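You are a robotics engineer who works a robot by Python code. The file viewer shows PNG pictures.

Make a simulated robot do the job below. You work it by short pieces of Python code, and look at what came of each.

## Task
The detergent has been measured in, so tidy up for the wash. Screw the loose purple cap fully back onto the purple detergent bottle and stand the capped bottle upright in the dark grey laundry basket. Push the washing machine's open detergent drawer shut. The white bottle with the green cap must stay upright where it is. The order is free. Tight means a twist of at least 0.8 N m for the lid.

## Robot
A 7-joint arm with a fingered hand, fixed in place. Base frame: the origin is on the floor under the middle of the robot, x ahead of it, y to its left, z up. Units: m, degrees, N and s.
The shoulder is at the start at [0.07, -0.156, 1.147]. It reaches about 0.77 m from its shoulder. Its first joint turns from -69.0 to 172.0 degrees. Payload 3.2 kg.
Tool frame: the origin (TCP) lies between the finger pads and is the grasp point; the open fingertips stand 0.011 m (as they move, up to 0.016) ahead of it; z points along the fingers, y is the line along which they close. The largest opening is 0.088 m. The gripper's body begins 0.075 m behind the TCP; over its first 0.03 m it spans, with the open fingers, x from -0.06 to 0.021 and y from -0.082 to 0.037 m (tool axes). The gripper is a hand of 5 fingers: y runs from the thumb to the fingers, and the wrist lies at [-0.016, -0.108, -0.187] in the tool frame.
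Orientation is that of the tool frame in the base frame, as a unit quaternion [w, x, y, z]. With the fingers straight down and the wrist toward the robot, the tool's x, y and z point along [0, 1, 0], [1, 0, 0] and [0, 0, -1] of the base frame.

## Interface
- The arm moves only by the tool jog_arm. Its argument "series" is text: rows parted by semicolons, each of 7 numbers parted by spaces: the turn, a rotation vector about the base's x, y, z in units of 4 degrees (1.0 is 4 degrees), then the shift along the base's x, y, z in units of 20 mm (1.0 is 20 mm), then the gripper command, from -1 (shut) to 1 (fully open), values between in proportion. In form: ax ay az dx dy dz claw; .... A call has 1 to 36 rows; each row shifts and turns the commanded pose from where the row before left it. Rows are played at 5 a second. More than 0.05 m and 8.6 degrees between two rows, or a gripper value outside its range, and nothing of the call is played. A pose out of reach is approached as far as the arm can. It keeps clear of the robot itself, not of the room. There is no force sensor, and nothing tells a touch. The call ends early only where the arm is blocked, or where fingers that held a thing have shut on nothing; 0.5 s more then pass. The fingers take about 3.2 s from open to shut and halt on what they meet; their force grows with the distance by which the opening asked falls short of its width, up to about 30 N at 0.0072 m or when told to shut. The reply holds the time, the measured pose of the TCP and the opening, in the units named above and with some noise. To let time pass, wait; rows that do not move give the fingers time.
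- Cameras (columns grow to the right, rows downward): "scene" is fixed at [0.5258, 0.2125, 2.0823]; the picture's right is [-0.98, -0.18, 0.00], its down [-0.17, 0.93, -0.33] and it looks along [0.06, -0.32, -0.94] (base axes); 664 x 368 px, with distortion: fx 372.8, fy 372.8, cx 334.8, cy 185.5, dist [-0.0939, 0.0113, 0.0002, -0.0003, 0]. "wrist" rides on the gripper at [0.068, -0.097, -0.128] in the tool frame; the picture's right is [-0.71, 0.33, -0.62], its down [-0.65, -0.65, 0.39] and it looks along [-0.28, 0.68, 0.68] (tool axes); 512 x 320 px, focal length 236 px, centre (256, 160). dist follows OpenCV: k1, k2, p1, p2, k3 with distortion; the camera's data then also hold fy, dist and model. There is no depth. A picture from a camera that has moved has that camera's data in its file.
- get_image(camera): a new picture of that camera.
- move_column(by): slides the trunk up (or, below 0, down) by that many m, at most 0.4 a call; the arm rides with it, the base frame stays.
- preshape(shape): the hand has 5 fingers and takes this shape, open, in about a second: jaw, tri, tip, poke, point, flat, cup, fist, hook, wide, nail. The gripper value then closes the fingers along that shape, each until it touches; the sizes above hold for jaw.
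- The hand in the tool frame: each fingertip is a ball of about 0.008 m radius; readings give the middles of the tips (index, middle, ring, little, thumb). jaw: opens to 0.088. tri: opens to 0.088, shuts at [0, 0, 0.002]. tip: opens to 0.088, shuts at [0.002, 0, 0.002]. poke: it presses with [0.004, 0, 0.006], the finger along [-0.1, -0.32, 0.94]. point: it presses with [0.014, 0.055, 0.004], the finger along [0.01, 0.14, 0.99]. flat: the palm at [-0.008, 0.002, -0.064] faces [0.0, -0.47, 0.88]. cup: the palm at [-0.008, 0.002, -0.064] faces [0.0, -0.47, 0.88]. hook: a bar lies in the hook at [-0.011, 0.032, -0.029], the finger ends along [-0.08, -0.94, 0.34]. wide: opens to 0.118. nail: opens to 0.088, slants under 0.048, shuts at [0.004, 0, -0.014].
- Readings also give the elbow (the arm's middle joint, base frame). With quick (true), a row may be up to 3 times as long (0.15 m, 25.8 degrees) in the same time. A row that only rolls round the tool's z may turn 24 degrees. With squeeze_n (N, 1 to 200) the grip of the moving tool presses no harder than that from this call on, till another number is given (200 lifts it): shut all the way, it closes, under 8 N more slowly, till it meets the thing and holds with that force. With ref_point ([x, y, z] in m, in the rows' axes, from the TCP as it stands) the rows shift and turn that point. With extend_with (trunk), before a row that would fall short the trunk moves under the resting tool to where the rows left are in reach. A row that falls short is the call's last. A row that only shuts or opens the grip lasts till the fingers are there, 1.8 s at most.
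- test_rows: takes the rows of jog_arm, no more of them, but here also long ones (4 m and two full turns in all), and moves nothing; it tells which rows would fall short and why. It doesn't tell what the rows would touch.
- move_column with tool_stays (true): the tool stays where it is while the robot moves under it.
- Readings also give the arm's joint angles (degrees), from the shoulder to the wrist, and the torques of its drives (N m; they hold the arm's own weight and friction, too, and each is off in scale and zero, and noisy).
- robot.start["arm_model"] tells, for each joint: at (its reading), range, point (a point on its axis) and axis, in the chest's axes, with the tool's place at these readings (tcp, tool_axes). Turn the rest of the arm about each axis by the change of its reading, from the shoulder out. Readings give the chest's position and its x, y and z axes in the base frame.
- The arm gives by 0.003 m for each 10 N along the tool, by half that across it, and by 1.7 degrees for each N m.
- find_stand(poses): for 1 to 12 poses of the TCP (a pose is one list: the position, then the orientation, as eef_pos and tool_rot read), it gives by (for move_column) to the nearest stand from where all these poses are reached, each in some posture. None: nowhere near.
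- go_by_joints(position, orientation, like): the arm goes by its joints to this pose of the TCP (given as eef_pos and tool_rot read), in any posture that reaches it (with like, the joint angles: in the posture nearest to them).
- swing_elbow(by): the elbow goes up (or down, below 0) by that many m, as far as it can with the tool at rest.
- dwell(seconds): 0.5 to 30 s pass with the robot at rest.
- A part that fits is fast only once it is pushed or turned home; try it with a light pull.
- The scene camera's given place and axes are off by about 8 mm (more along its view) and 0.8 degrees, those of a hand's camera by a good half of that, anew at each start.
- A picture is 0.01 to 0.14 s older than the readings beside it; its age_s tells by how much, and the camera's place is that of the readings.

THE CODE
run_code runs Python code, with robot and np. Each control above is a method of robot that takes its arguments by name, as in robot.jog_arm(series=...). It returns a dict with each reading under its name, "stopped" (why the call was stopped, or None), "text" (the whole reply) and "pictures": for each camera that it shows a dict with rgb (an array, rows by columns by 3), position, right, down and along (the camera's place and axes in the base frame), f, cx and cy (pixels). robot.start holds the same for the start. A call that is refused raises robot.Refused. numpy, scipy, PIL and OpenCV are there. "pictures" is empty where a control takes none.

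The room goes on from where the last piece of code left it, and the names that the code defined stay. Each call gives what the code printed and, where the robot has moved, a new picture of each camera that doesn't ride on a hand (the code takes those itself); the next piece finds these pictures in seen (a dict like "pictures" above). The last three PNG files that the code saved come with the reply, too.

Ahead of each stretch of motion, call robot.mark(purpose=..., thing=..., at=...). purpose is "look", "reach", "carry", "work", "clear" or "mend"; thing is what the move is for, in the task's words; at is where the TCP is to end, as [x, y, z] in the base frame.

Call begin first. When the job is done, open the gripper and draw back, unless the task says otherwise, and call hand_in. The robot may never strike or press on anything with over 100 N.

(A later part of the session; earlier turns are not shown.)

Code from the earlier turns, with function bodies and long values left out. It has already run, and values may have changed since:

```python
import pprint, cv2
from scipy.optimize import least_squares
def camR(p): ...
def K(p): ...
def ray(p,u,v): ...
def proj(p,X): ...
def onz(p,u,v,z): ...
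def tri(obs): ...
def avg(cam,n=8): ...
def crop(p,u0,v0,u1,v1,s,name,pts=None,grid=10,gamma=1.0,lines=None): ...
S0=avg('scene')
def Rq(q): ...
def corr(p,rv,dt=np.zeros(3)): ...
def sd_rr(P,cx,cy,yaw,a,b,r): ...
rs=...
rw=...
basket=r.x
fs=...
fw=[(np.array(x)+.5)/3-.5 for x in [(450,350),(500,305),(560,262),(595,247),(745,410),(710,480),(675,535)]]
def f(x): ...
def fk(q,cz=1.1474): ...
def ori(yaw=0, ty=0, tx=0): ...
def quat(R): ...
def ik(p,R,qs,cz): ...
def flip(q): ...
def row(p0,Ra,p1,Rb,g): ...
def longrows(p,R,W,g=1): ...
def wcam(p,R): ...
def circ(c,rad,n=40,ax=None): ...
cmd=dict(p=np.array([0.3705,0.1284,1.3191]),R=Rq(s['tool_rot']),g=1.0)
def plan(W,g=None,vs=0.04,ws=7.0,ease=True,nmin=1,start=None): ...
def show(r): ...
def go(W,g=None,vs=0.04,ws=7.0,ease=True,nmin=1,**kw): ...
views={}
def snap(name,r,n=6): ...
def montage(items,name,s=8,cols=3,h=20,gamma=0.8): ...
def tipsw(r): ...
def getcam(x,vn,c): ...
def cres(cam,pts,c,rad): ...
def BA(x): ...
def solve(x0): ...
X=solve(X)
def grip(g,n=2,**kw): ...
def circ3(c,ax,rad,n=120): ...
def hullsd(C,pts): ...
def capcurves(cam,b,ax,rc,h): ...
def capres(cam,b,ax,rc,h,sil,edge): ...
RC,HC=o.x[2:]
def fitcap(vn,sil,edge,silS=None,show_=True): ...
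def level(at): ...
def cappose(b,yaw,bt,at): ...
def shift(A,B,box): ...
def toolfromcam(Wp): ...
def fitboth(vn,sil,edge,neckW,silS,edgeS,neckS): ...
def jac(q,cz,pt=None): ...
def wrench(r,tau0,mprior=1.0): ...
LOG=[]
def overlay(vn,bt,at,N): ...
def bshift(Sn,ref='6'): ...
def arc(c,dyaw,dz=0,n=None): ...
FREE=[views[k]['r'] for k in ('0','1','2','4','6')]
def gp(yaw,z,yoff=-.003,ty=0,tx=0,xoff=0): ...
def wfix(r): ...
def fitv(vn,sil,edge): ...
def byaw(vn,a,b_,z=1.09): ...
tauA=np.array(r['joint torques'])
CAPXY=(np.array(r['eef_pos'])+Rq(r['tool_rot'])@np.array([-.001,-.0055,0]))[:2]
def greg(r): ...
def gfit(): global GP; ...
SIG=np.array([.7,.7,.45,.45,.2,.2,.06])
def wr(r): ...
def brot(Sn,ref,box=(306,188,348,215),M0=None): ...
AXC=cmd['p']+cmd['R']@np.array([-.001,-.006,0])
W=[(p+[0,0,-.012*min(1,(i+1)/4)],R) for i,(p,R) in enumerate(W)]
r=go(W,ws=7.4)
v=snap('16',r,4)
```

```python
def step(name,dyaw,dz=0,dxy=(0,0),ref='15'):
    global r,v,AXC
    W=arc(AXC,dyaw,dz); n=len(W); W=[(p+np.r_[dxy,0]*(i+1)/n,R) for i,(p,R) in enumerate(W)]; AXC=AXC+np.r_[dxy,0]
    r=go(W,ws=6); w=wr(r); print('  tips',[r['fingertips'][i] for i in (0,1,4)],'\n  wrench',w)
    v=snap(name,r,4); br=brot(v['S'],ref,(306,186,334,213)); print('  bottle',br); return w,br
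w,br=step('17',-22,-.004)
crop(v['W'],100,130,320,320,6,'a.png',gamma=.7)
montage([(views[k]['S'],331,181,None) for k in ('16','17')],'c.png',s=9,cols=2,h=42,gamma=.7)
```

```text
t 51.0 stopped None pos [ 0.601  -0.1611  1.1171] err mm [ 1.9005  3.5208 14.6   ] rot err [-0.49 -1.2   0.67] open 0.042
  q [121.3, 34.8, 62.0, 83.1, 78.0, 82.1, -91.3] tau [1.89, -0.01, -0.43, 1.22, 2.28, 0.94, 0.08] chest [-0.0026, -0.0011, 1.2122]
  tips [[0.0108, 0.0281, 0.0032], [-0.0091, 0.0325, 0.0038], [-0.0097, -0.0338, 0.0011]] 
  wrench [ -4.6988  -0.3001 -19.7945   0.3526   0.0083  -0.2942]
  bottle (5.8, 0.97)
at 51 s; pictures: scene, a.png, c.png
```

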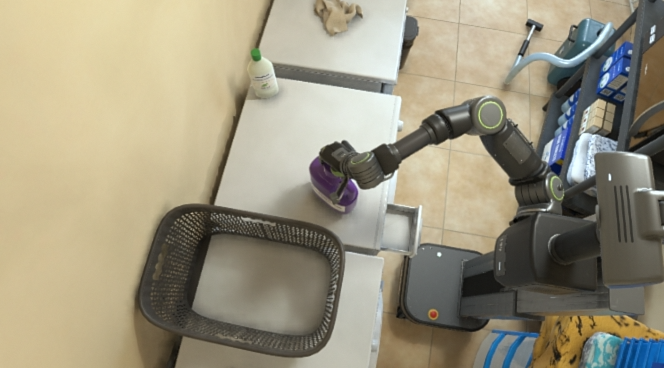

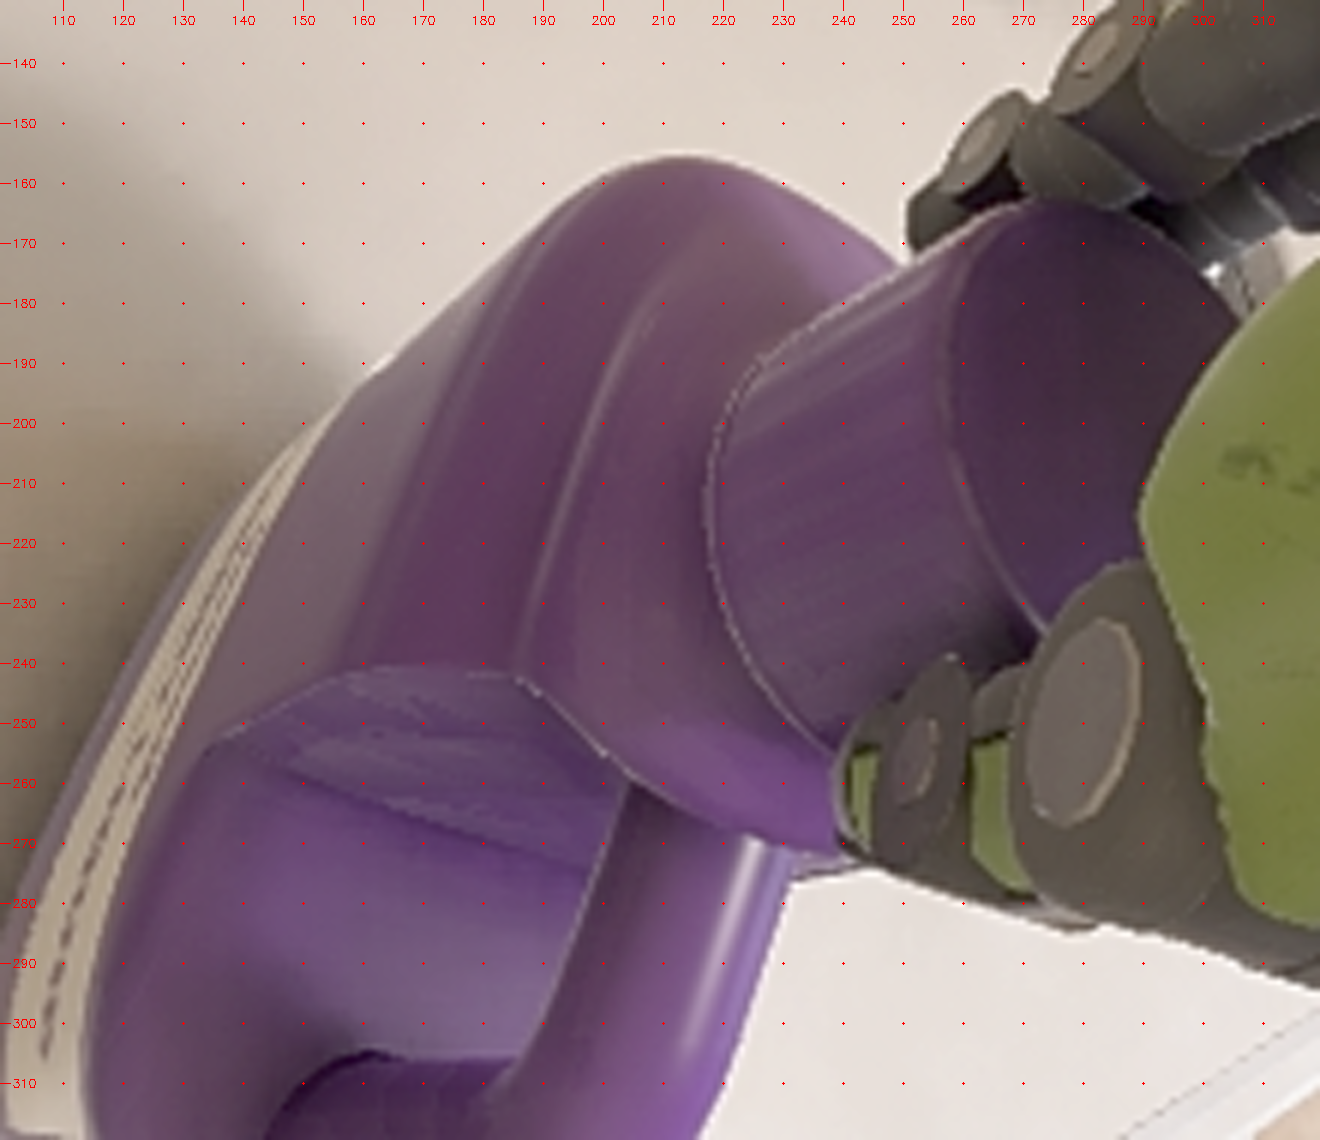

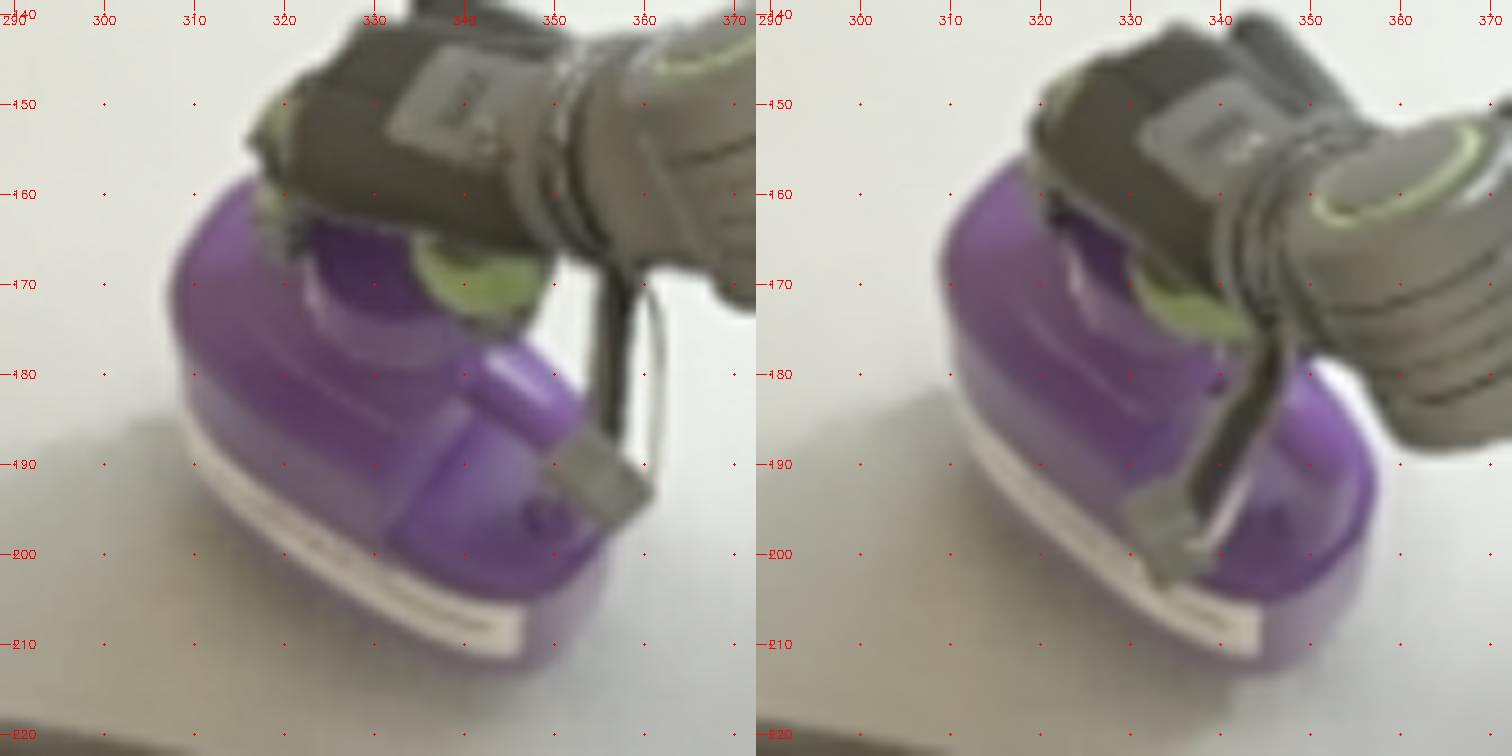

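```python
# compliance model from the loaded readings
ERR={'8':([.28,2.36,5.0],[.16,-.09,-.07]),'9':([1.94,.31,4.5],[.29,-.4,0]),'12':([.78,-.61,6.],[0,-.51,0]),'13':([-.3,.35,7.4],[.11,-.34,-.34]),'16':([-1.03,.69,11.6],[.32,-.48,.14]),'17':([1.9,3.52,14.6],[-.49,-1.2,.67]),'15':([1.3,.27,-.3],[.37,-.27,0]),'14':([.4,2.15,.1],[.23,0,-.11]),'11':([.1,-.17,-.9],[-.13,-.19,-.18]),'10':([-.36,.41,0],[.17,-.06,0])}
def Cmat(q,cz,k):
    J=jac(q,cz);p=fk(np.array(q),cz)[0]
    Jc=np.array([np.r_[np.cross(a,p-[0,0,.2]),a] for a in np.eye(3)[:2]]).T
    return J@np.diag([k[0],k[0],k[1],k[1],k[2],k[2],k[2]])@J.T+k[3]*Jc@Jc.T
def f(k):
    o=[]
    for n,(e,a) in ERR.items():
        rr=views[n]['r'];w=wr(rr) if n not in('15','14','11','10') else np.zeros(6);d=-Cmat(rr['joint angles'],1.213,k)@w
        o+=[(d[:3]*1000+k[4:7]-e)/.8,(np.degrees(d[3:])+k[7:10]-a)/.15]
    return np.concatenate(o)
o=least_squares(f,np.r_[.002,.002,.005,.0002,np.zeros(6)],x_scale=np.r_[[.001]*4,np.ones(6)],bounds=(np.r_[np.zeros(4),-9*np.ones(6)],9));KC=o.x;print(KC*np.r_[[1000]*4,np.ones(6)],o.fun.std())
# shoulder profile
c=wfix(views['14']['r']);cc=np.array([.596,-.161]);u=np.array([np.cos(np.radians(-21)),np.sin(np.radians(-21))]);n=np.array([-u[1],u[0]])
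for uv in [(231,174),(224,170),(217,166),(211,160),(204,154),(195,149.5),(184,147)]:
    o_,d=ray(c,*uv);t=((cc-o_[:2])@n)/(d[:2]@n);P=o_+t*d;print('shoulder',round((P[:2]-cc)@u,4),round(P[2],4))
# basket rim: tube centreline fit, silhouettes at one tube radius
def rimline(x,n=60):
    cx,cy,yaw,a,b,r_,z=x[:7];P=[]
    for k,(sx,sy) in enumerate([(1,1),(-1,1),(-1,-1),(1,-1)]):
        t=np.linspace(0,np.pi/2,n)+k*np.pi/2;P.append(np.stack([sx*(a-r_)+r_*np.cos(t),sy*(b-r_)+r_*np.sin(t)],1))
    P=np.vstack(P+[P[0][:1]]);P=P@np.array([[np.cos(yaw),np.sin(yaw)],[-np.sin(yaw),np.cos(yaw)]])+[cx,cy];return np.c_[P,np.full(len(P),z)]
cS,cW0,cW5=getcam(X,'0','S'),getcam(X,'0','W'),getcam(X,'5','W')
T3=lambda L:[(np.array(x)+.5)/3-.5 for x in L]
in5=T3([(5,175),(100,205),(200,228),(330,236),(450,225),(590,205),(700,183)]);out5=T3([(872,100),(860,135),(820,170),(760,195),(830,5)])
def rres(cam,uvs,x,sgn):
    o=[]
    for uv in uvs:
        P=onz(cam,*uv,x[6]);d=ray(cam,*uv)[1];s0=sd_rr(P[None],*x[:6])[0]
        g=np.array([sd_rr((P+e*1e-5)[None],*x[:6])[0]-s0 for e in np.eye(3)[:2]])/1e-5
        o.append(s0*abs(d[2])/np.hypot(d[2],d[:2]@g)-sgn*.009)
    return o
o=least_squares(lambda x:np.r_[rres(cS,rs,x,1),rres(cW0,rw,x,1),rres(cW5,in5,x,-1),rres(cW5,out5,x,1)],basket,x_scale=.01);RIM=o.x;print('rim',RIM,o.fun.std())
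o=least_squares(lambda x:sd_rr(np.array([onz(cS,*uv,.852) for uv in fs]+[onz(cW0,*uv,.852) for uv in fw]),RIM[0],x[0],RIM[2],*x[1:4]),[.17,.22,.14,.08],x_scale=.01);FLOOR=np.r_[RIM[0],o.x[0],RIM[2],o.x[1:],.852];print('floor',FLOOR,o.fun.std())
crop(views['5']['W'],0,0,512,320,3,'a.png',grid=50,lines=[proj(cW5,rimline(RIM)[100:240])])
crop(S0,130,150,380,368,5,'b.png',lines=[proj(cS,rimline(RIM)),proj(cS,rimline(FLOOR))])
q=np.array(r['joint angles'])
for yaw in (10,-10,-30,-50,-70,-90,-110):
    q,e=ik(np.array([.595,-.163,1.127]),ori(yaw,52),q,1.213);print(yaw,q.round(0),round(e,1),'dx for 25N down',(Cmat(q,1.213,KC)@[0,0,-25,0,0,0])*[1e3,1e3,1e3,57,57,57])
```

```text
[1.7905 0.     0.5143 0.3066 0.7002 1.1053 0.2155 0.1158 0.1491 0.0306] 1.4075626086266917
shoulder 0.0307 1.1095
shoulder 0.0358 1.1054
shoulder 0.0412 1.1011
shoulder 0.0475 1.0991
shoulder 0.0543 1.096
shoulder 0.0615 1.0896
shoulder 0.0692 1.0792
rim [0.7833 0.1678 0.0046 0.2592 0.1677 0.101  1.0752] 0.0044552116991247405
floor [0.7833 0.1682 0.0046 0.2298 0.1386 0.0879 0.852 ] 0.0025661591101385052
10 [  71.   59.  121.   71.  123.   61. -171.] 0.0 dx for 25N down [  2.0643  -1.3001 -15.6809  -0.064    1.6119   0.0425]
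-10 [  70.   71.  117.   95.  104.   40. -138.] 0.0 dx for 25N down [  1.9637  -1.2035 -15.69    -0.0399   1.6733   0.0491]
-30 [ 66.  74. 119. 110.  63.  41. -88.] 0.0 dx for 25N down [  2.0633  -1.3158 -15.6545   0.015    1.7062  -0.0319]
-50 [ 66.  69. 119. 118.  36.  62. -56.] 0.0 dx for 25N down [  2.0151  -1.1864 -15.6062   0.0873   1.7086  -0.0286]
-70 [ 76.  57. 108. 116.  27.  86. -37.] 0.0 dx for 25N down [  1.9618  -1.0601 -15.7029   0.1129   1.7298  -0.0003]
-90 [ 85.  43.  99. 105.  27. 106. -23.] 0.0 dx for 25N down [  1.9953  -0.9983 -15.7121   0.1226   1.7332   0.0208]
-110 [101.  28.  79.  87.  46. 114.  -4.] 0.0 dx for 25N down [  2.0783  -0.9808 -15.6905   0.1542   1.7126   0.0271]
at 51 s; pictures: a.png, b.png
```

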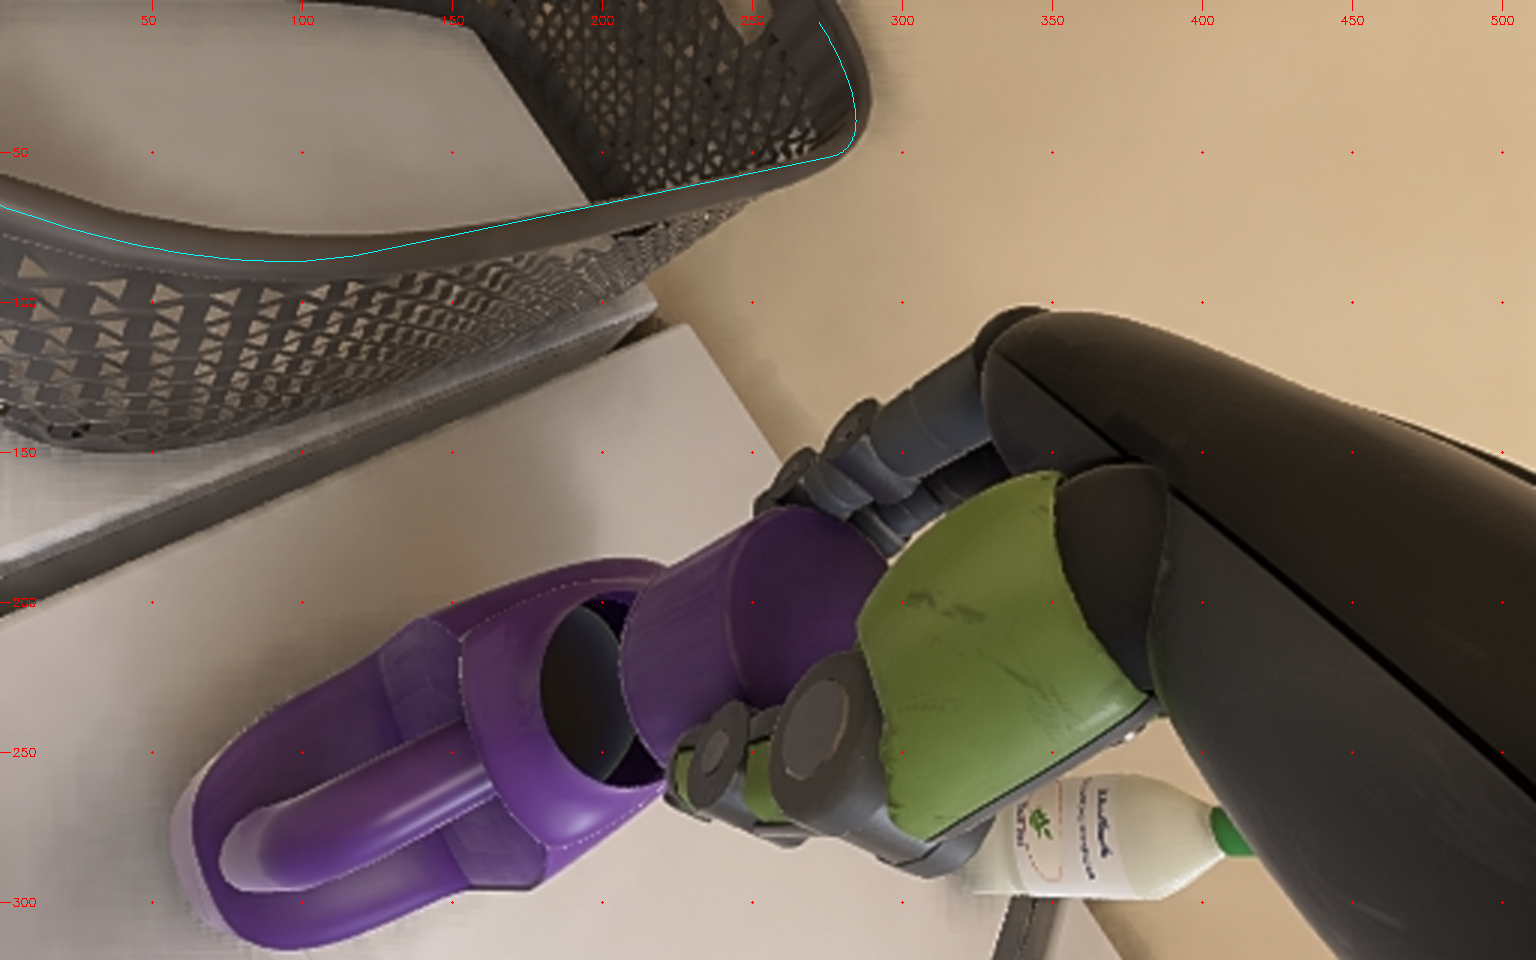

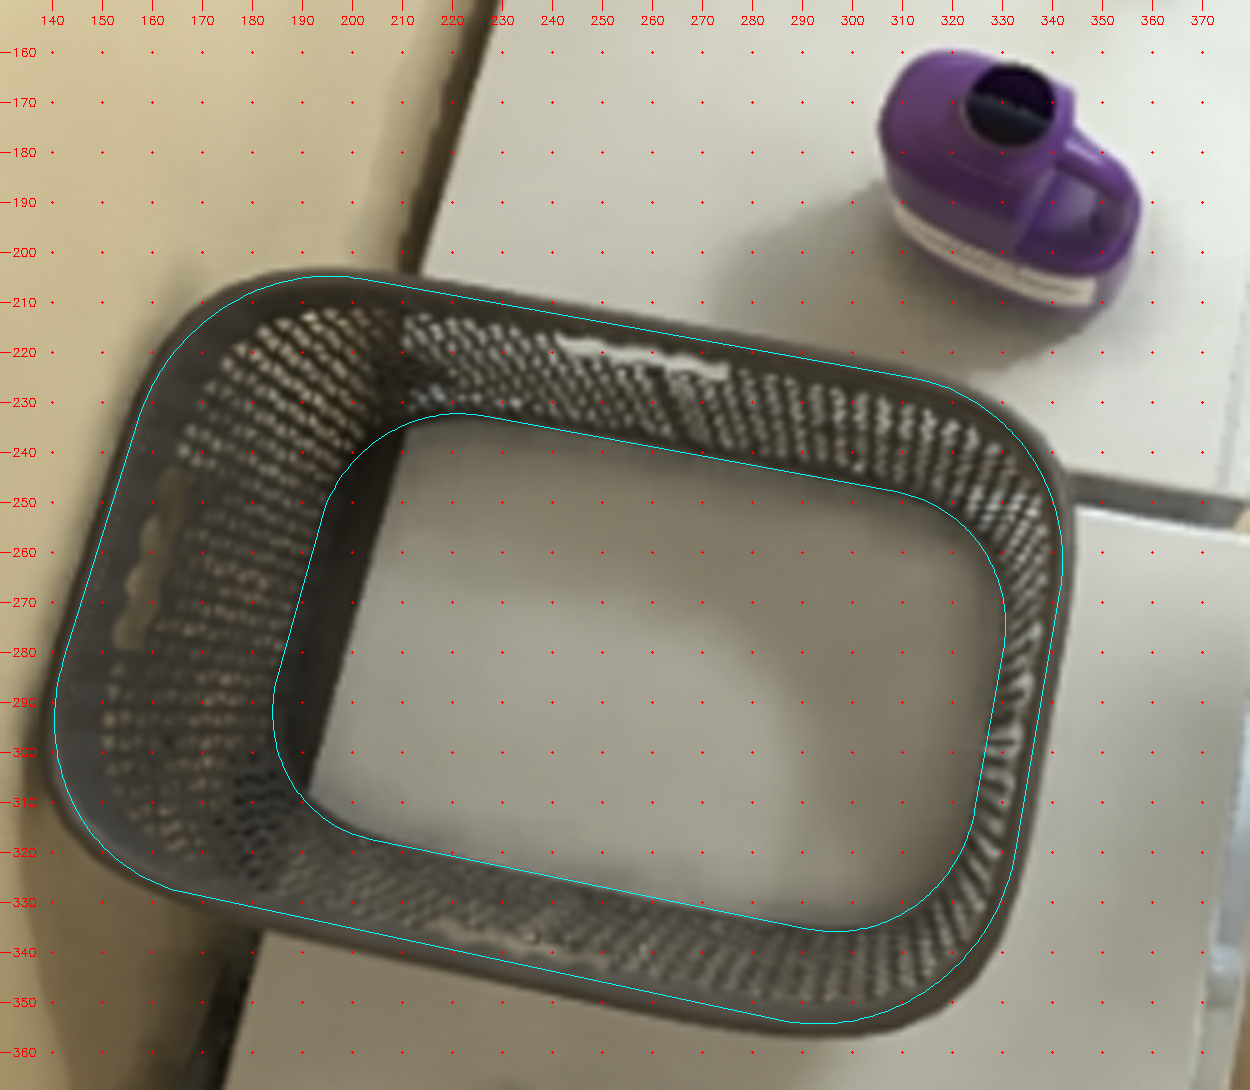

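```python
robot.mark(purpose='reach',thing='purple cap',at=[0.597,-0.163,1.127])
r=go([(cmd['p']+[0.001,0.001,.0145],cmd['R'])],g=0.0,nmin=2)
r=grip(0.9,1); FREE.append(r); print(r['fingertips'])
v=snap('18',r,4)
crop(v['W'],100,130,320,320,6,'b.png',gamma=.7)
CAPXY=np.array([.593,-.163])
p,R=gp(-35,1.127,yoff=-.004,ty=50,xoff=-.002)
r=go([(p-R[:,2]*.036,R)],g=1.0,ws=7.4); FREE.append(r)
r=robot.preshape(shape='jaw'); show(r); print(r['text'])
v=snap('19',r)
c=wfix(r)
crop(v['W'],120,110,340,320,6,'a.png',gamma=.7,lines=capcurves(c,np.r_[CAPXY,1.098],[0,0,1],RC,HC)[::3])
crop(v['S'],295,125,395,225,10,'c.png',gamma=.7,lines=capcurves(getcam(X,'19','S'),np.r_[CAPXY,1.098],[0,0,1],RC,HC)[::3]);print(brot(v['S'],'15'))
```

```text
t 51.9 stopped None pos [ 0.6001 -0.1634  1.1168] err mm [ 0.0005  0.2208 -0.2   ] rot err [-0.17 -0.19  0.26] open 0.0517
  q [121.5, 34.5, 62.1, 82.4, 79.1, 82.9, -91.9] tau [11.14, -0.93, 5.11, -2.86, -0.59, 0.36, 0.08] chest [0.0014, -0.0015, 1.2136]
t 53.4 stopped None pos [ 0.5999 -0.1632  1.1168] err mm [-0.1995  0.4208 -0.2   ] rot err [0.   0.   0.16] open 0.0855
  q [121.5, 34.5, 62.1, 82.3, 79.2, 83.0, -91.8] tau [12.19, -0.7, 5.88, -2.49, -0.74, -0.07, 0.01] chest [0.0015, -0.0019, 1.2138]
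[[0.0102, 0.0482, -0.001], [-0.0087, 0.05, 0.0031], [-0.0279, -0.0036, -0.0482], [-0.0427, -0.0071, -0.0531], [0.0005, -0.0513, 0.0029]]
t 55.5 stopped None pos [ 0.5808 -0.1872  1.1502] err mm [-1.3059  0.0462  0.0596] rot err [-0.05 -0.21  0.02] open 0.0845
  q [122.7, 78.8, 63.3, 114.2, 65.3, 40.2, -78.5] tau [8.05, -3.68, 7.42, -0.69, -0.43, -0.83, -0.04] chest [0.0013, -0.0021, 1.2124]
t 56.4 stopped None pos [ 0.5812 -0.1875  1.1506] err mm [-0.9059 -0.2538  0.4596] rot err [-0.12 -0.07 -0.01] open 0.0861
  q [122.7, 78.7, 63.4, 114.0, 65.6, 40.3, -78.6] tau [8.46, -3.74, 7.53, -0.66, -0.52, -0.81, -0.08] chest [0.0014, -0.0021, 1.2124]
time_s: 56.4
eef_pos: [0.5812, -0.1875, 1.1506]
tool_rot: [-0.194, 0.804, 0.419, 0.375]
opening: 0.0861
shape: jaw
fingertips: [[0.0089, 0.0478, -0.0014], [-0.0093, 0.0514, 0.002], [-0.0286, 0.0434, 0.0022], [-0.0462, 0.0385, -0.0164], [0.0003, -0.053, 0.0026]]
joint angles: [122.7, 78.7, 63.4, 114.0, 65.6, 40.3, -78.6]
joint torques: [8.46, -3.74, 7.53, -0.66, -0.52, -0.81, -0.08]
elbow: [0.1396, -0.3941, 1.2437]
trunk travel left (down, up): [-0.839, 0.001]
chest position: [0.0014, -0.0021, 1.2124]
chest axes: [[1.0, 0.0, -0.0005], [0.0, 1.0, 0.0016], [0.0005, -0.0016, 1.0]]
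(6.5, 0.99)
at 56 s; pictures: scene, b.png, a.png, c.png
```

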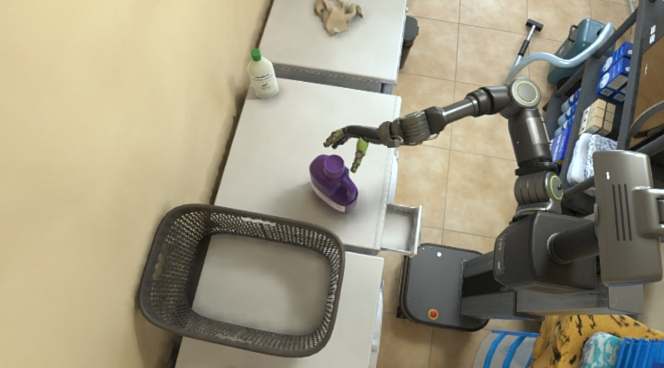

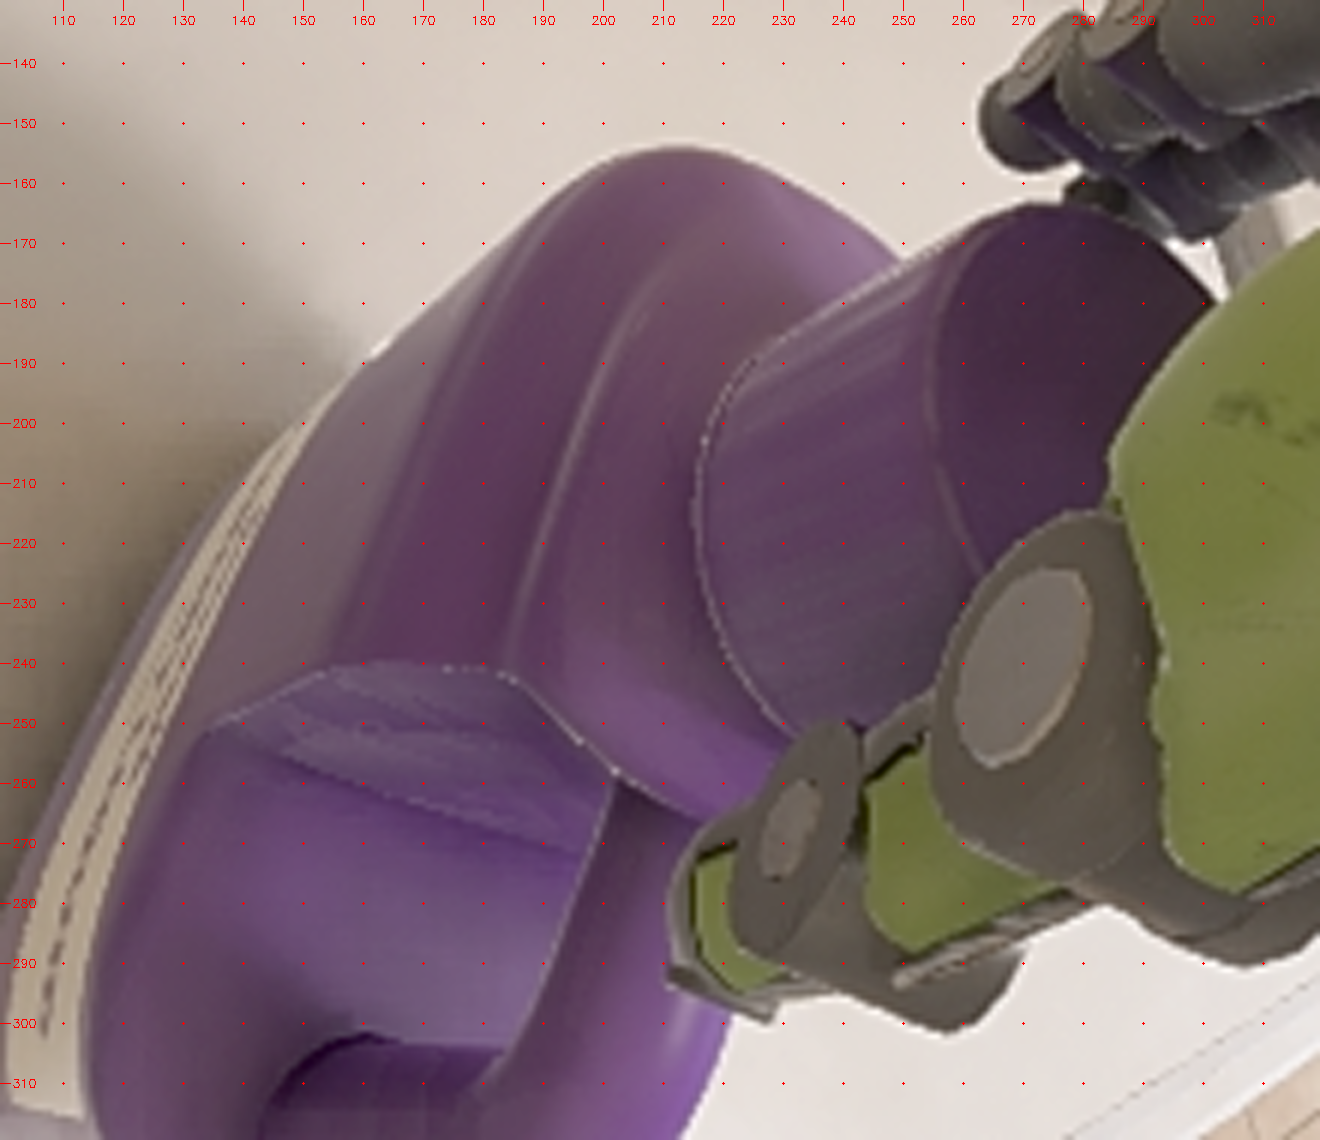

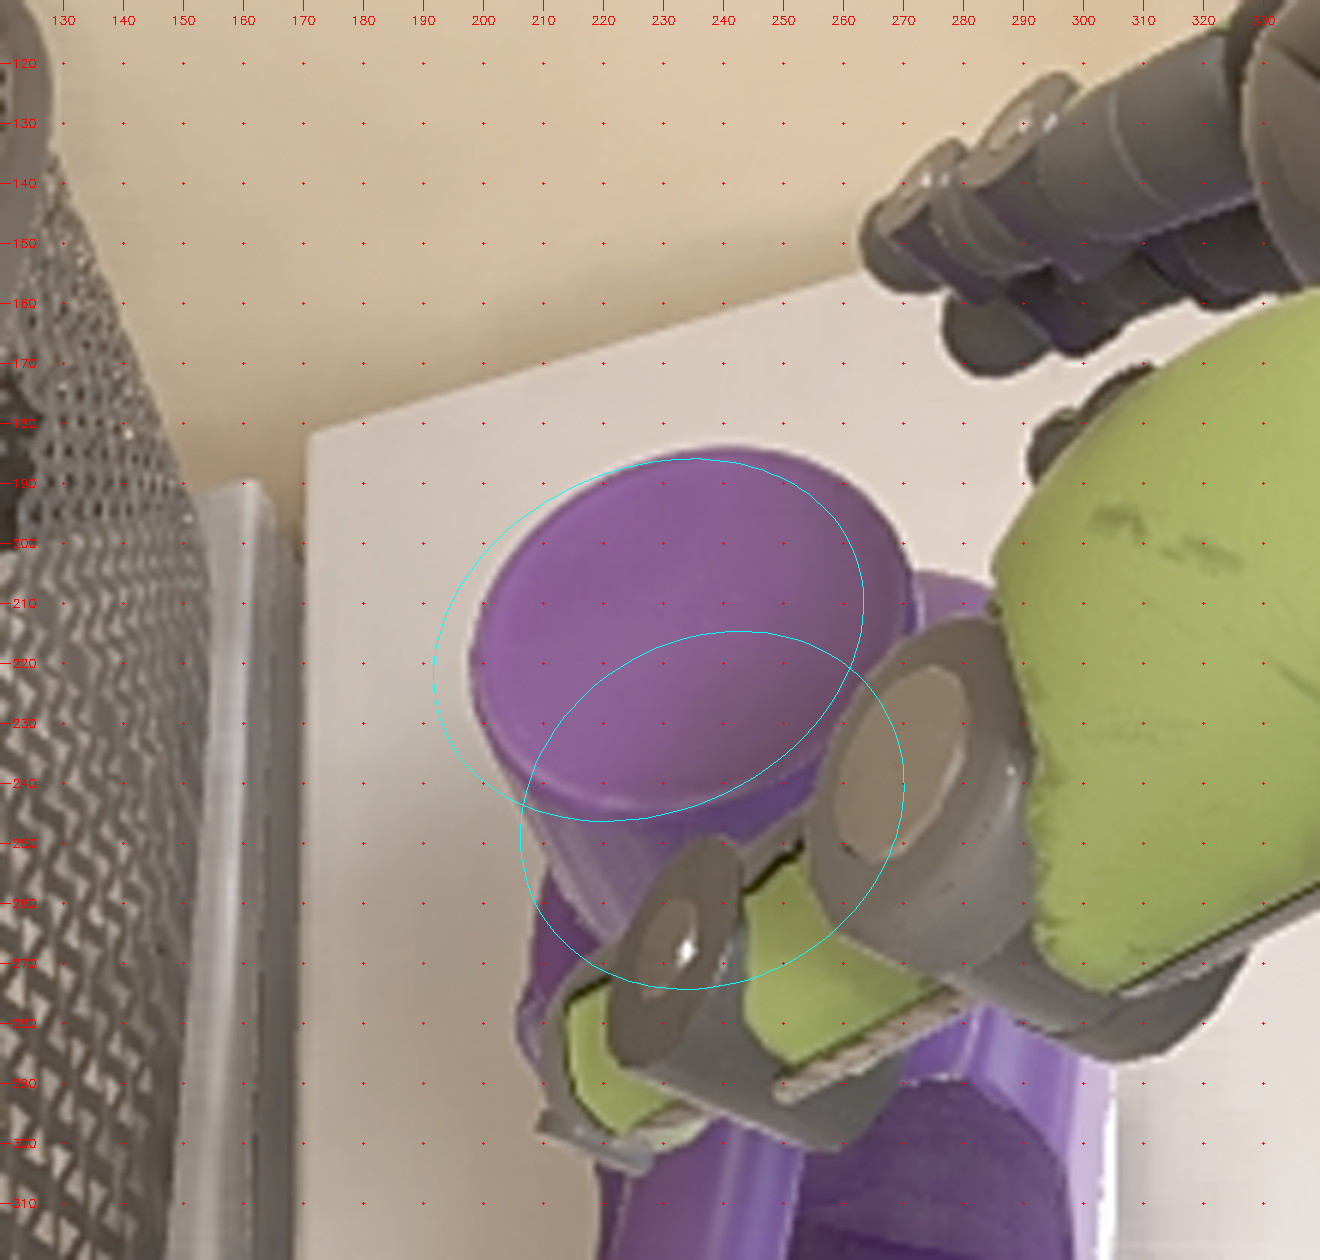

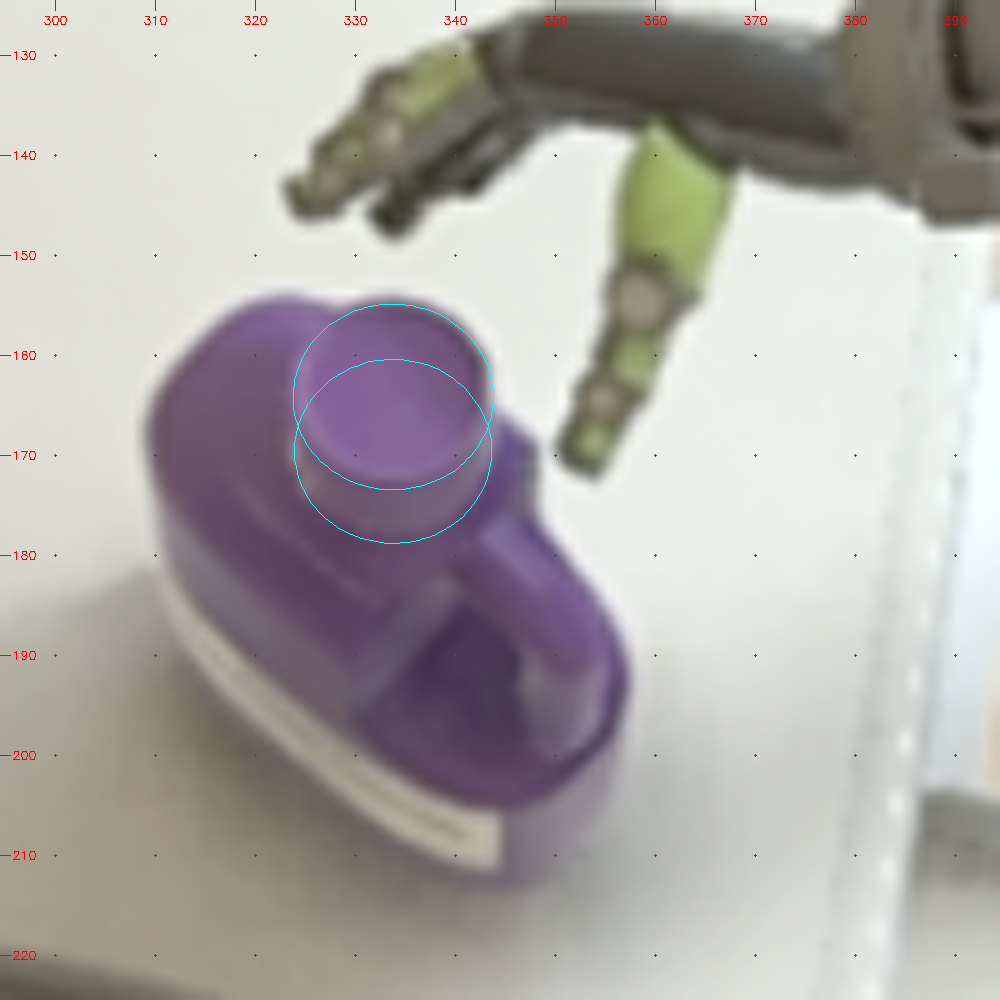

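```python
b18=fitv('18',[(215,214),(216.5,203),(221,193),(228,186),(240,178.8),(252,171.8),(264,165),(274,163.2),(284,165),(294,171.5),(301,179),(217,228),(222,240),(231,251.5)],[(254.5,195),(255.5,183),(260,171),(256.5,210),(262,223)])
b19=fitv('19',[(197.5,220),(200,208),(208,197),(222,187),(240,183.5),(256,187),(267,196),(272,209),(200,232),(210,252),(219,267)],[(210,240),(224,244),(240,242),(252,236)])
print(onz(getcam(X,'19','S'),333.7,163.3,1.139))
gfit()
```

```text
18 [ 0.5938 -0.1641  1.0995] tool [-0.0048 -0.0038  0.0173] 0.8
19 [ 0.5912 -0.1679  1.1006] tool [-0.0243 -0.0032  0.0489] 0.52
[ 0.5935 -0.1649  1.139 ]
[ 2.3939  0.9944 -0.0102  0.5629  0.0156  0.2615 -0.4026  0.3103  0.0869  0.1748  0.0413 -0.0191  0.0114] 
 [[-0.06  0.21 -0.09 -0.09 -0.03 -0.02 -0.02]
 [ 0.22 -0.34  0.13  0.2   0.03  0.03  0.02]
 [-0.29 -0.6  -0.07 -0.22  0.03 -0.09  0.03]
 [ 0.57  0.31  0.32  0.14 -0.01  0.09 -0.06]
 [ 0.04  0.35  0.02  0.21 -0.06  0.03  0.04]
 [-0.07  0.13 -0.2   0.2   0.   -0.03  0.01]
 [-0.58  0.54 -0.13  0.14 -0.   -0.09 -0.03]
 [ 0.11  0.34 -0.    0.03  0.04  0.02  0.03]
 [ 0.27 -0.69  0.03 -0.29  0.03  0.03  0.03]
 [-0.41  0.21  0.08 -0.12  0.   -0.02 -0.01]
 [-0.21 -0.15  0.   -0.04  0.    0.03 -0.03]]
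at 56 s; pictures: none, as the robot has not moved
```

```python
CAPXY=np.array([.5925,-.1662]); OFF=np.array([-.0007,.0003,0])
p,R=gp(-35,1.1285,yoff=-.004,ty=50,xoff=-.002)
r=go([(p,R)],g=0.7,vs=.014); FREE.append(r)
v=snap('20',r,3)
r=grip(-1,1); print(r['fingertips'],wr(r))
def tipsrel(r,c=None):
    c=CAPXY if c is None else c; T=tipsw(r);d=T[:,:2]-c
    print('  tips r',np.hypot(*d.T).round(4),'ang',np.degrees(np.arctan2(d[:,1],d[:,0])).round(0),'z',T[:,2].round(4))
tipsrel(r)
v=snap('21',r)
c=wfix(r)
crop(v['W'],170,110,390,320,6,'a.png',gamma=.7,lines=capcurves(c,np.r_[CAPXY,1.1],[0,0,1],RC,HC)[3:])
crop(v['S'],295,125,395,225,10,'c.png',gamma=.7,lines=capcurves(getcam(X,'21','S'),np.r_[CAPXY,1.1],[0,0,1],RC,HC)[3:]);print(brot(v['S'],'19'))
```

```text
t 57.8 stopped None pos [ 0.5981 -0.1658  1.1275] err mm [ 0.4762  1.356  -1.    ] rot err [-0.12 -0.07 -0.01] open 0.0764
  q [119.3, 72.7, 61.8, 111.5, 58.9, 37.1, -70.1] tau [9.13, -2.42, 7.68, -0.66, -0.55, -0.7, -0.05] chest [0.0015, -0.002, 1.2124]
t 60.1 stopped None pos [ 0.5983 -0.1653  1.1277] err mm [ 0.6762  1.856  -0.8   ] rot err [-0.13  0.04 -0.08] open 0.0464
  q [119.3, 72.6, 61.9, 111.5, 58.9, 37.3, -70.0] tau [9.41, -3.0, 7.32, -1.18, -0.49, -0.53, -0.11] chest [0.0005, -0.0012, 1.2127]
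[[0.0073, 0.03, 0.0022], [-0.0091, 0.0318, 0.0036], [-0.029, 0.0293, 0.0007], [-0.0446, 0.0384, -0.0163], [-0.0003, -0.0352, 0.002]] [ 0.6621 -0.6526  0.2389 -0.1162  0.2035  0.079 ]
  tips r [0.0358 0.036  0.0364 0.0566 0.0314] ang [-18. -34. -58. -76. 135.] z [1.1319 1.1184 1.1051 1.1041 1.1262]
(-0.1, 1.0)
at 60 s; pictures: scene, a.png, c.png
```

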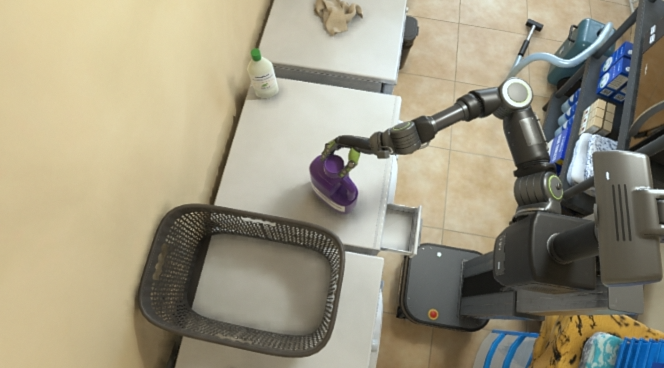

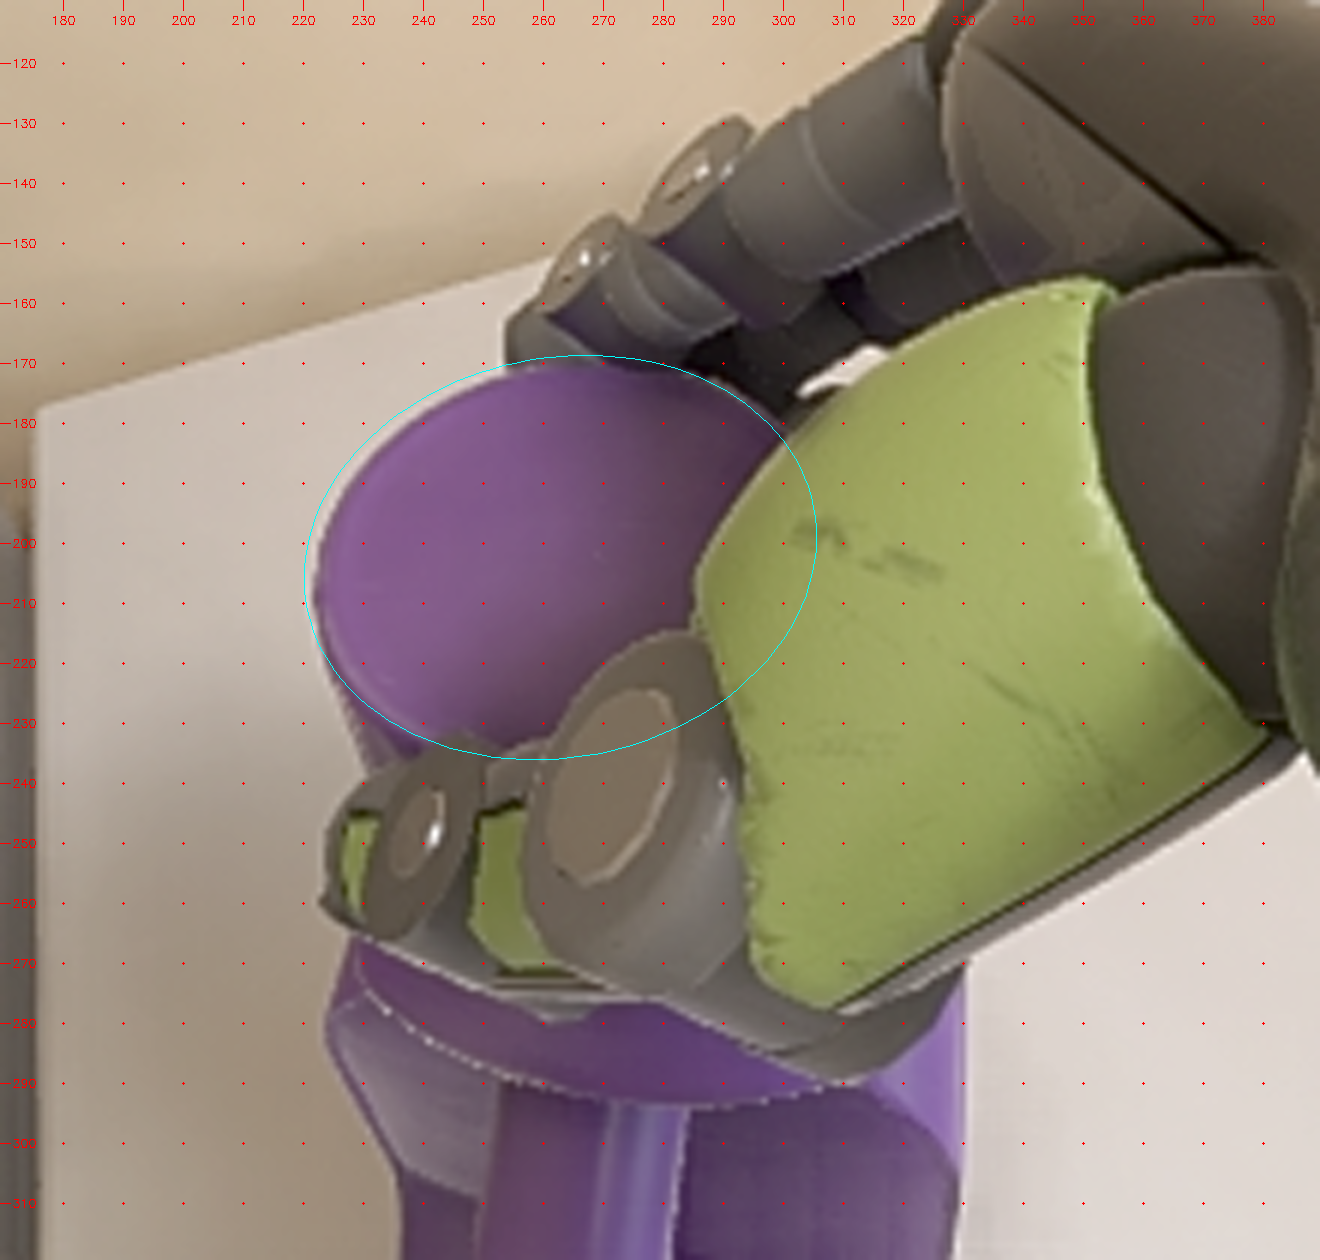

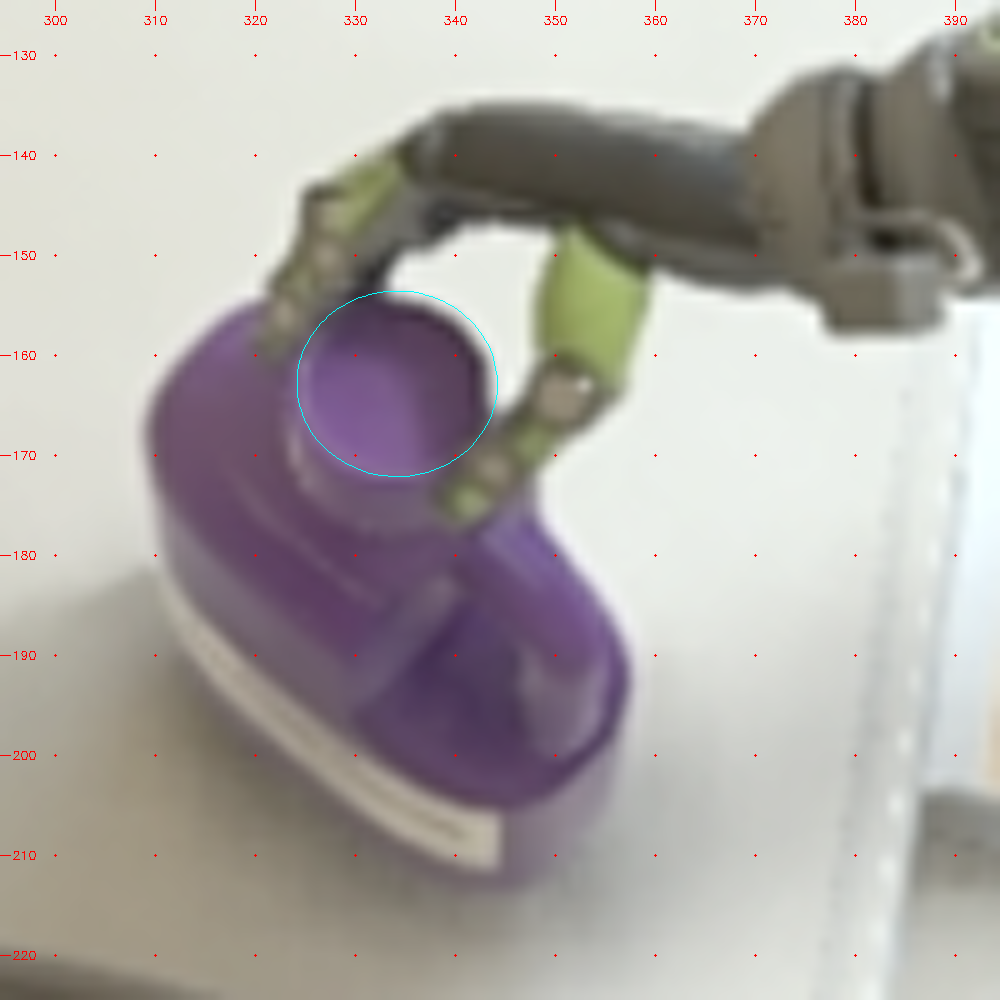

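```python
gfit()
WB=10.
def report(r,c=None):
    c=CAPXY if c is None else c; w=wr(r); d=np.array(r['eef_pos'])-np.r_[c,.852]; M=w[3:]+np.cross(d,w[:3]); N=WB-w[2]
    cop=np.array([M[1],-M[0]])/N; print('  F',w[:3].round(1),'Mz axis',M[2].round(2),'CoP mm',(cop*1000).round(0)); tipsrel(r,c); return w,M[2],cop
robot.mark(purpose='work',thing='purple cap',at=[0.597,-0.168,1.125])
AXC=cmd['p']+ori(-35)@np.array([-.002,-.003,0])
w,br=step('22',-7,-.013,(.0016,-.001),'19'); report(r)
def pics(name,ref):
    v=views[name];c=wfix(v['r'])
    crop(v['W'],170,110,390,320,5,'a.png',gamma=.7)
    montage([(views[k]['S'],336,176,None) for k in (ref,name)],'c.png',s=9,cols=2,h=46,gamma=.7)
pics('22','21')
```

```text
[ 2.3515  1.0998 -0.0356  0.4032  0.0153  0.354  -0.3978  0.3236  0.0822  0.1918  0.0476 -0.0155  0.0103] 
 [[-0.04  0.18 -0.1  -0.09 -0.02 -0.02 -0.02]
 [ 0.21 -0.4   0.11  0.2   0.03  0.03  0.02]
 [-0.31 -0.64 -0.1  -0.23  0.04 -0.09  0.03]
 [ 0.55  0.28  0.3   0.14 -0.    0.08 -0.06]
 [ 0.04  0.31 -0.01  0.21 -0.06  0.02  0.04]
 [-0.05  0.12 -0.2   0.2   0.01 -0.04  0.01]
 [-0.58  0.5  -0.15  0.14  0.   -0.09 -0.03]
 [ 0.13  0.32 -0.    0.03  0.05  0.02  0.03]
 [ 0.27 -0.73  0.01 -0.3   0.04  0.03  0.03]
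 [-0.4   0.18  0.06 -0.12  0.01 -0.02 -0.01]
 [-0.23 -0.2  -0.02 -0.06  0.01  0.02 -0.01]
 [ 0.    0.42  0.18  0.07 -0.07  0.04 -0.02]]
t 61.0 stopped None pos [ 0.5975 -0.1675  1.1278] err mm [-1.6868  1.0947 12.3   ] rot err [ 0.02 -0.75  1.02] open 0.0456
  q [118.3, 71.3, 62.3, 113.7, 49.7, 42.5, -57.8] tau [1.24, -1.81, -1.24, 0.11, 0.76, 1.51, -0.32] chest [-0.0026, -0.0019, 1.213]
  tips [[0.009, 0.03, 0.0027], [-0.0091, 0.0318, 0.0036], [-0.0001, -0.0339, 0.0013]] 
  wrench [ -1.7823  -1.3032 -16.0994   0.0804  -0.0511  -0.1802]
  bottle (2.6, 1.0)
  F [ -1.8  -1.3 -16.1] Mz axis -0.19 CoP mm [-18. -18.]
  tips r [0.036  0.0365 0.0377 0.0487 0.0294] ang [-25. -42. -62. -88. 133.] z [1.1333 1.1188 1.1064 1.1027 1.1266]
at 61 s; pictures: scene, a.png, c.png
```

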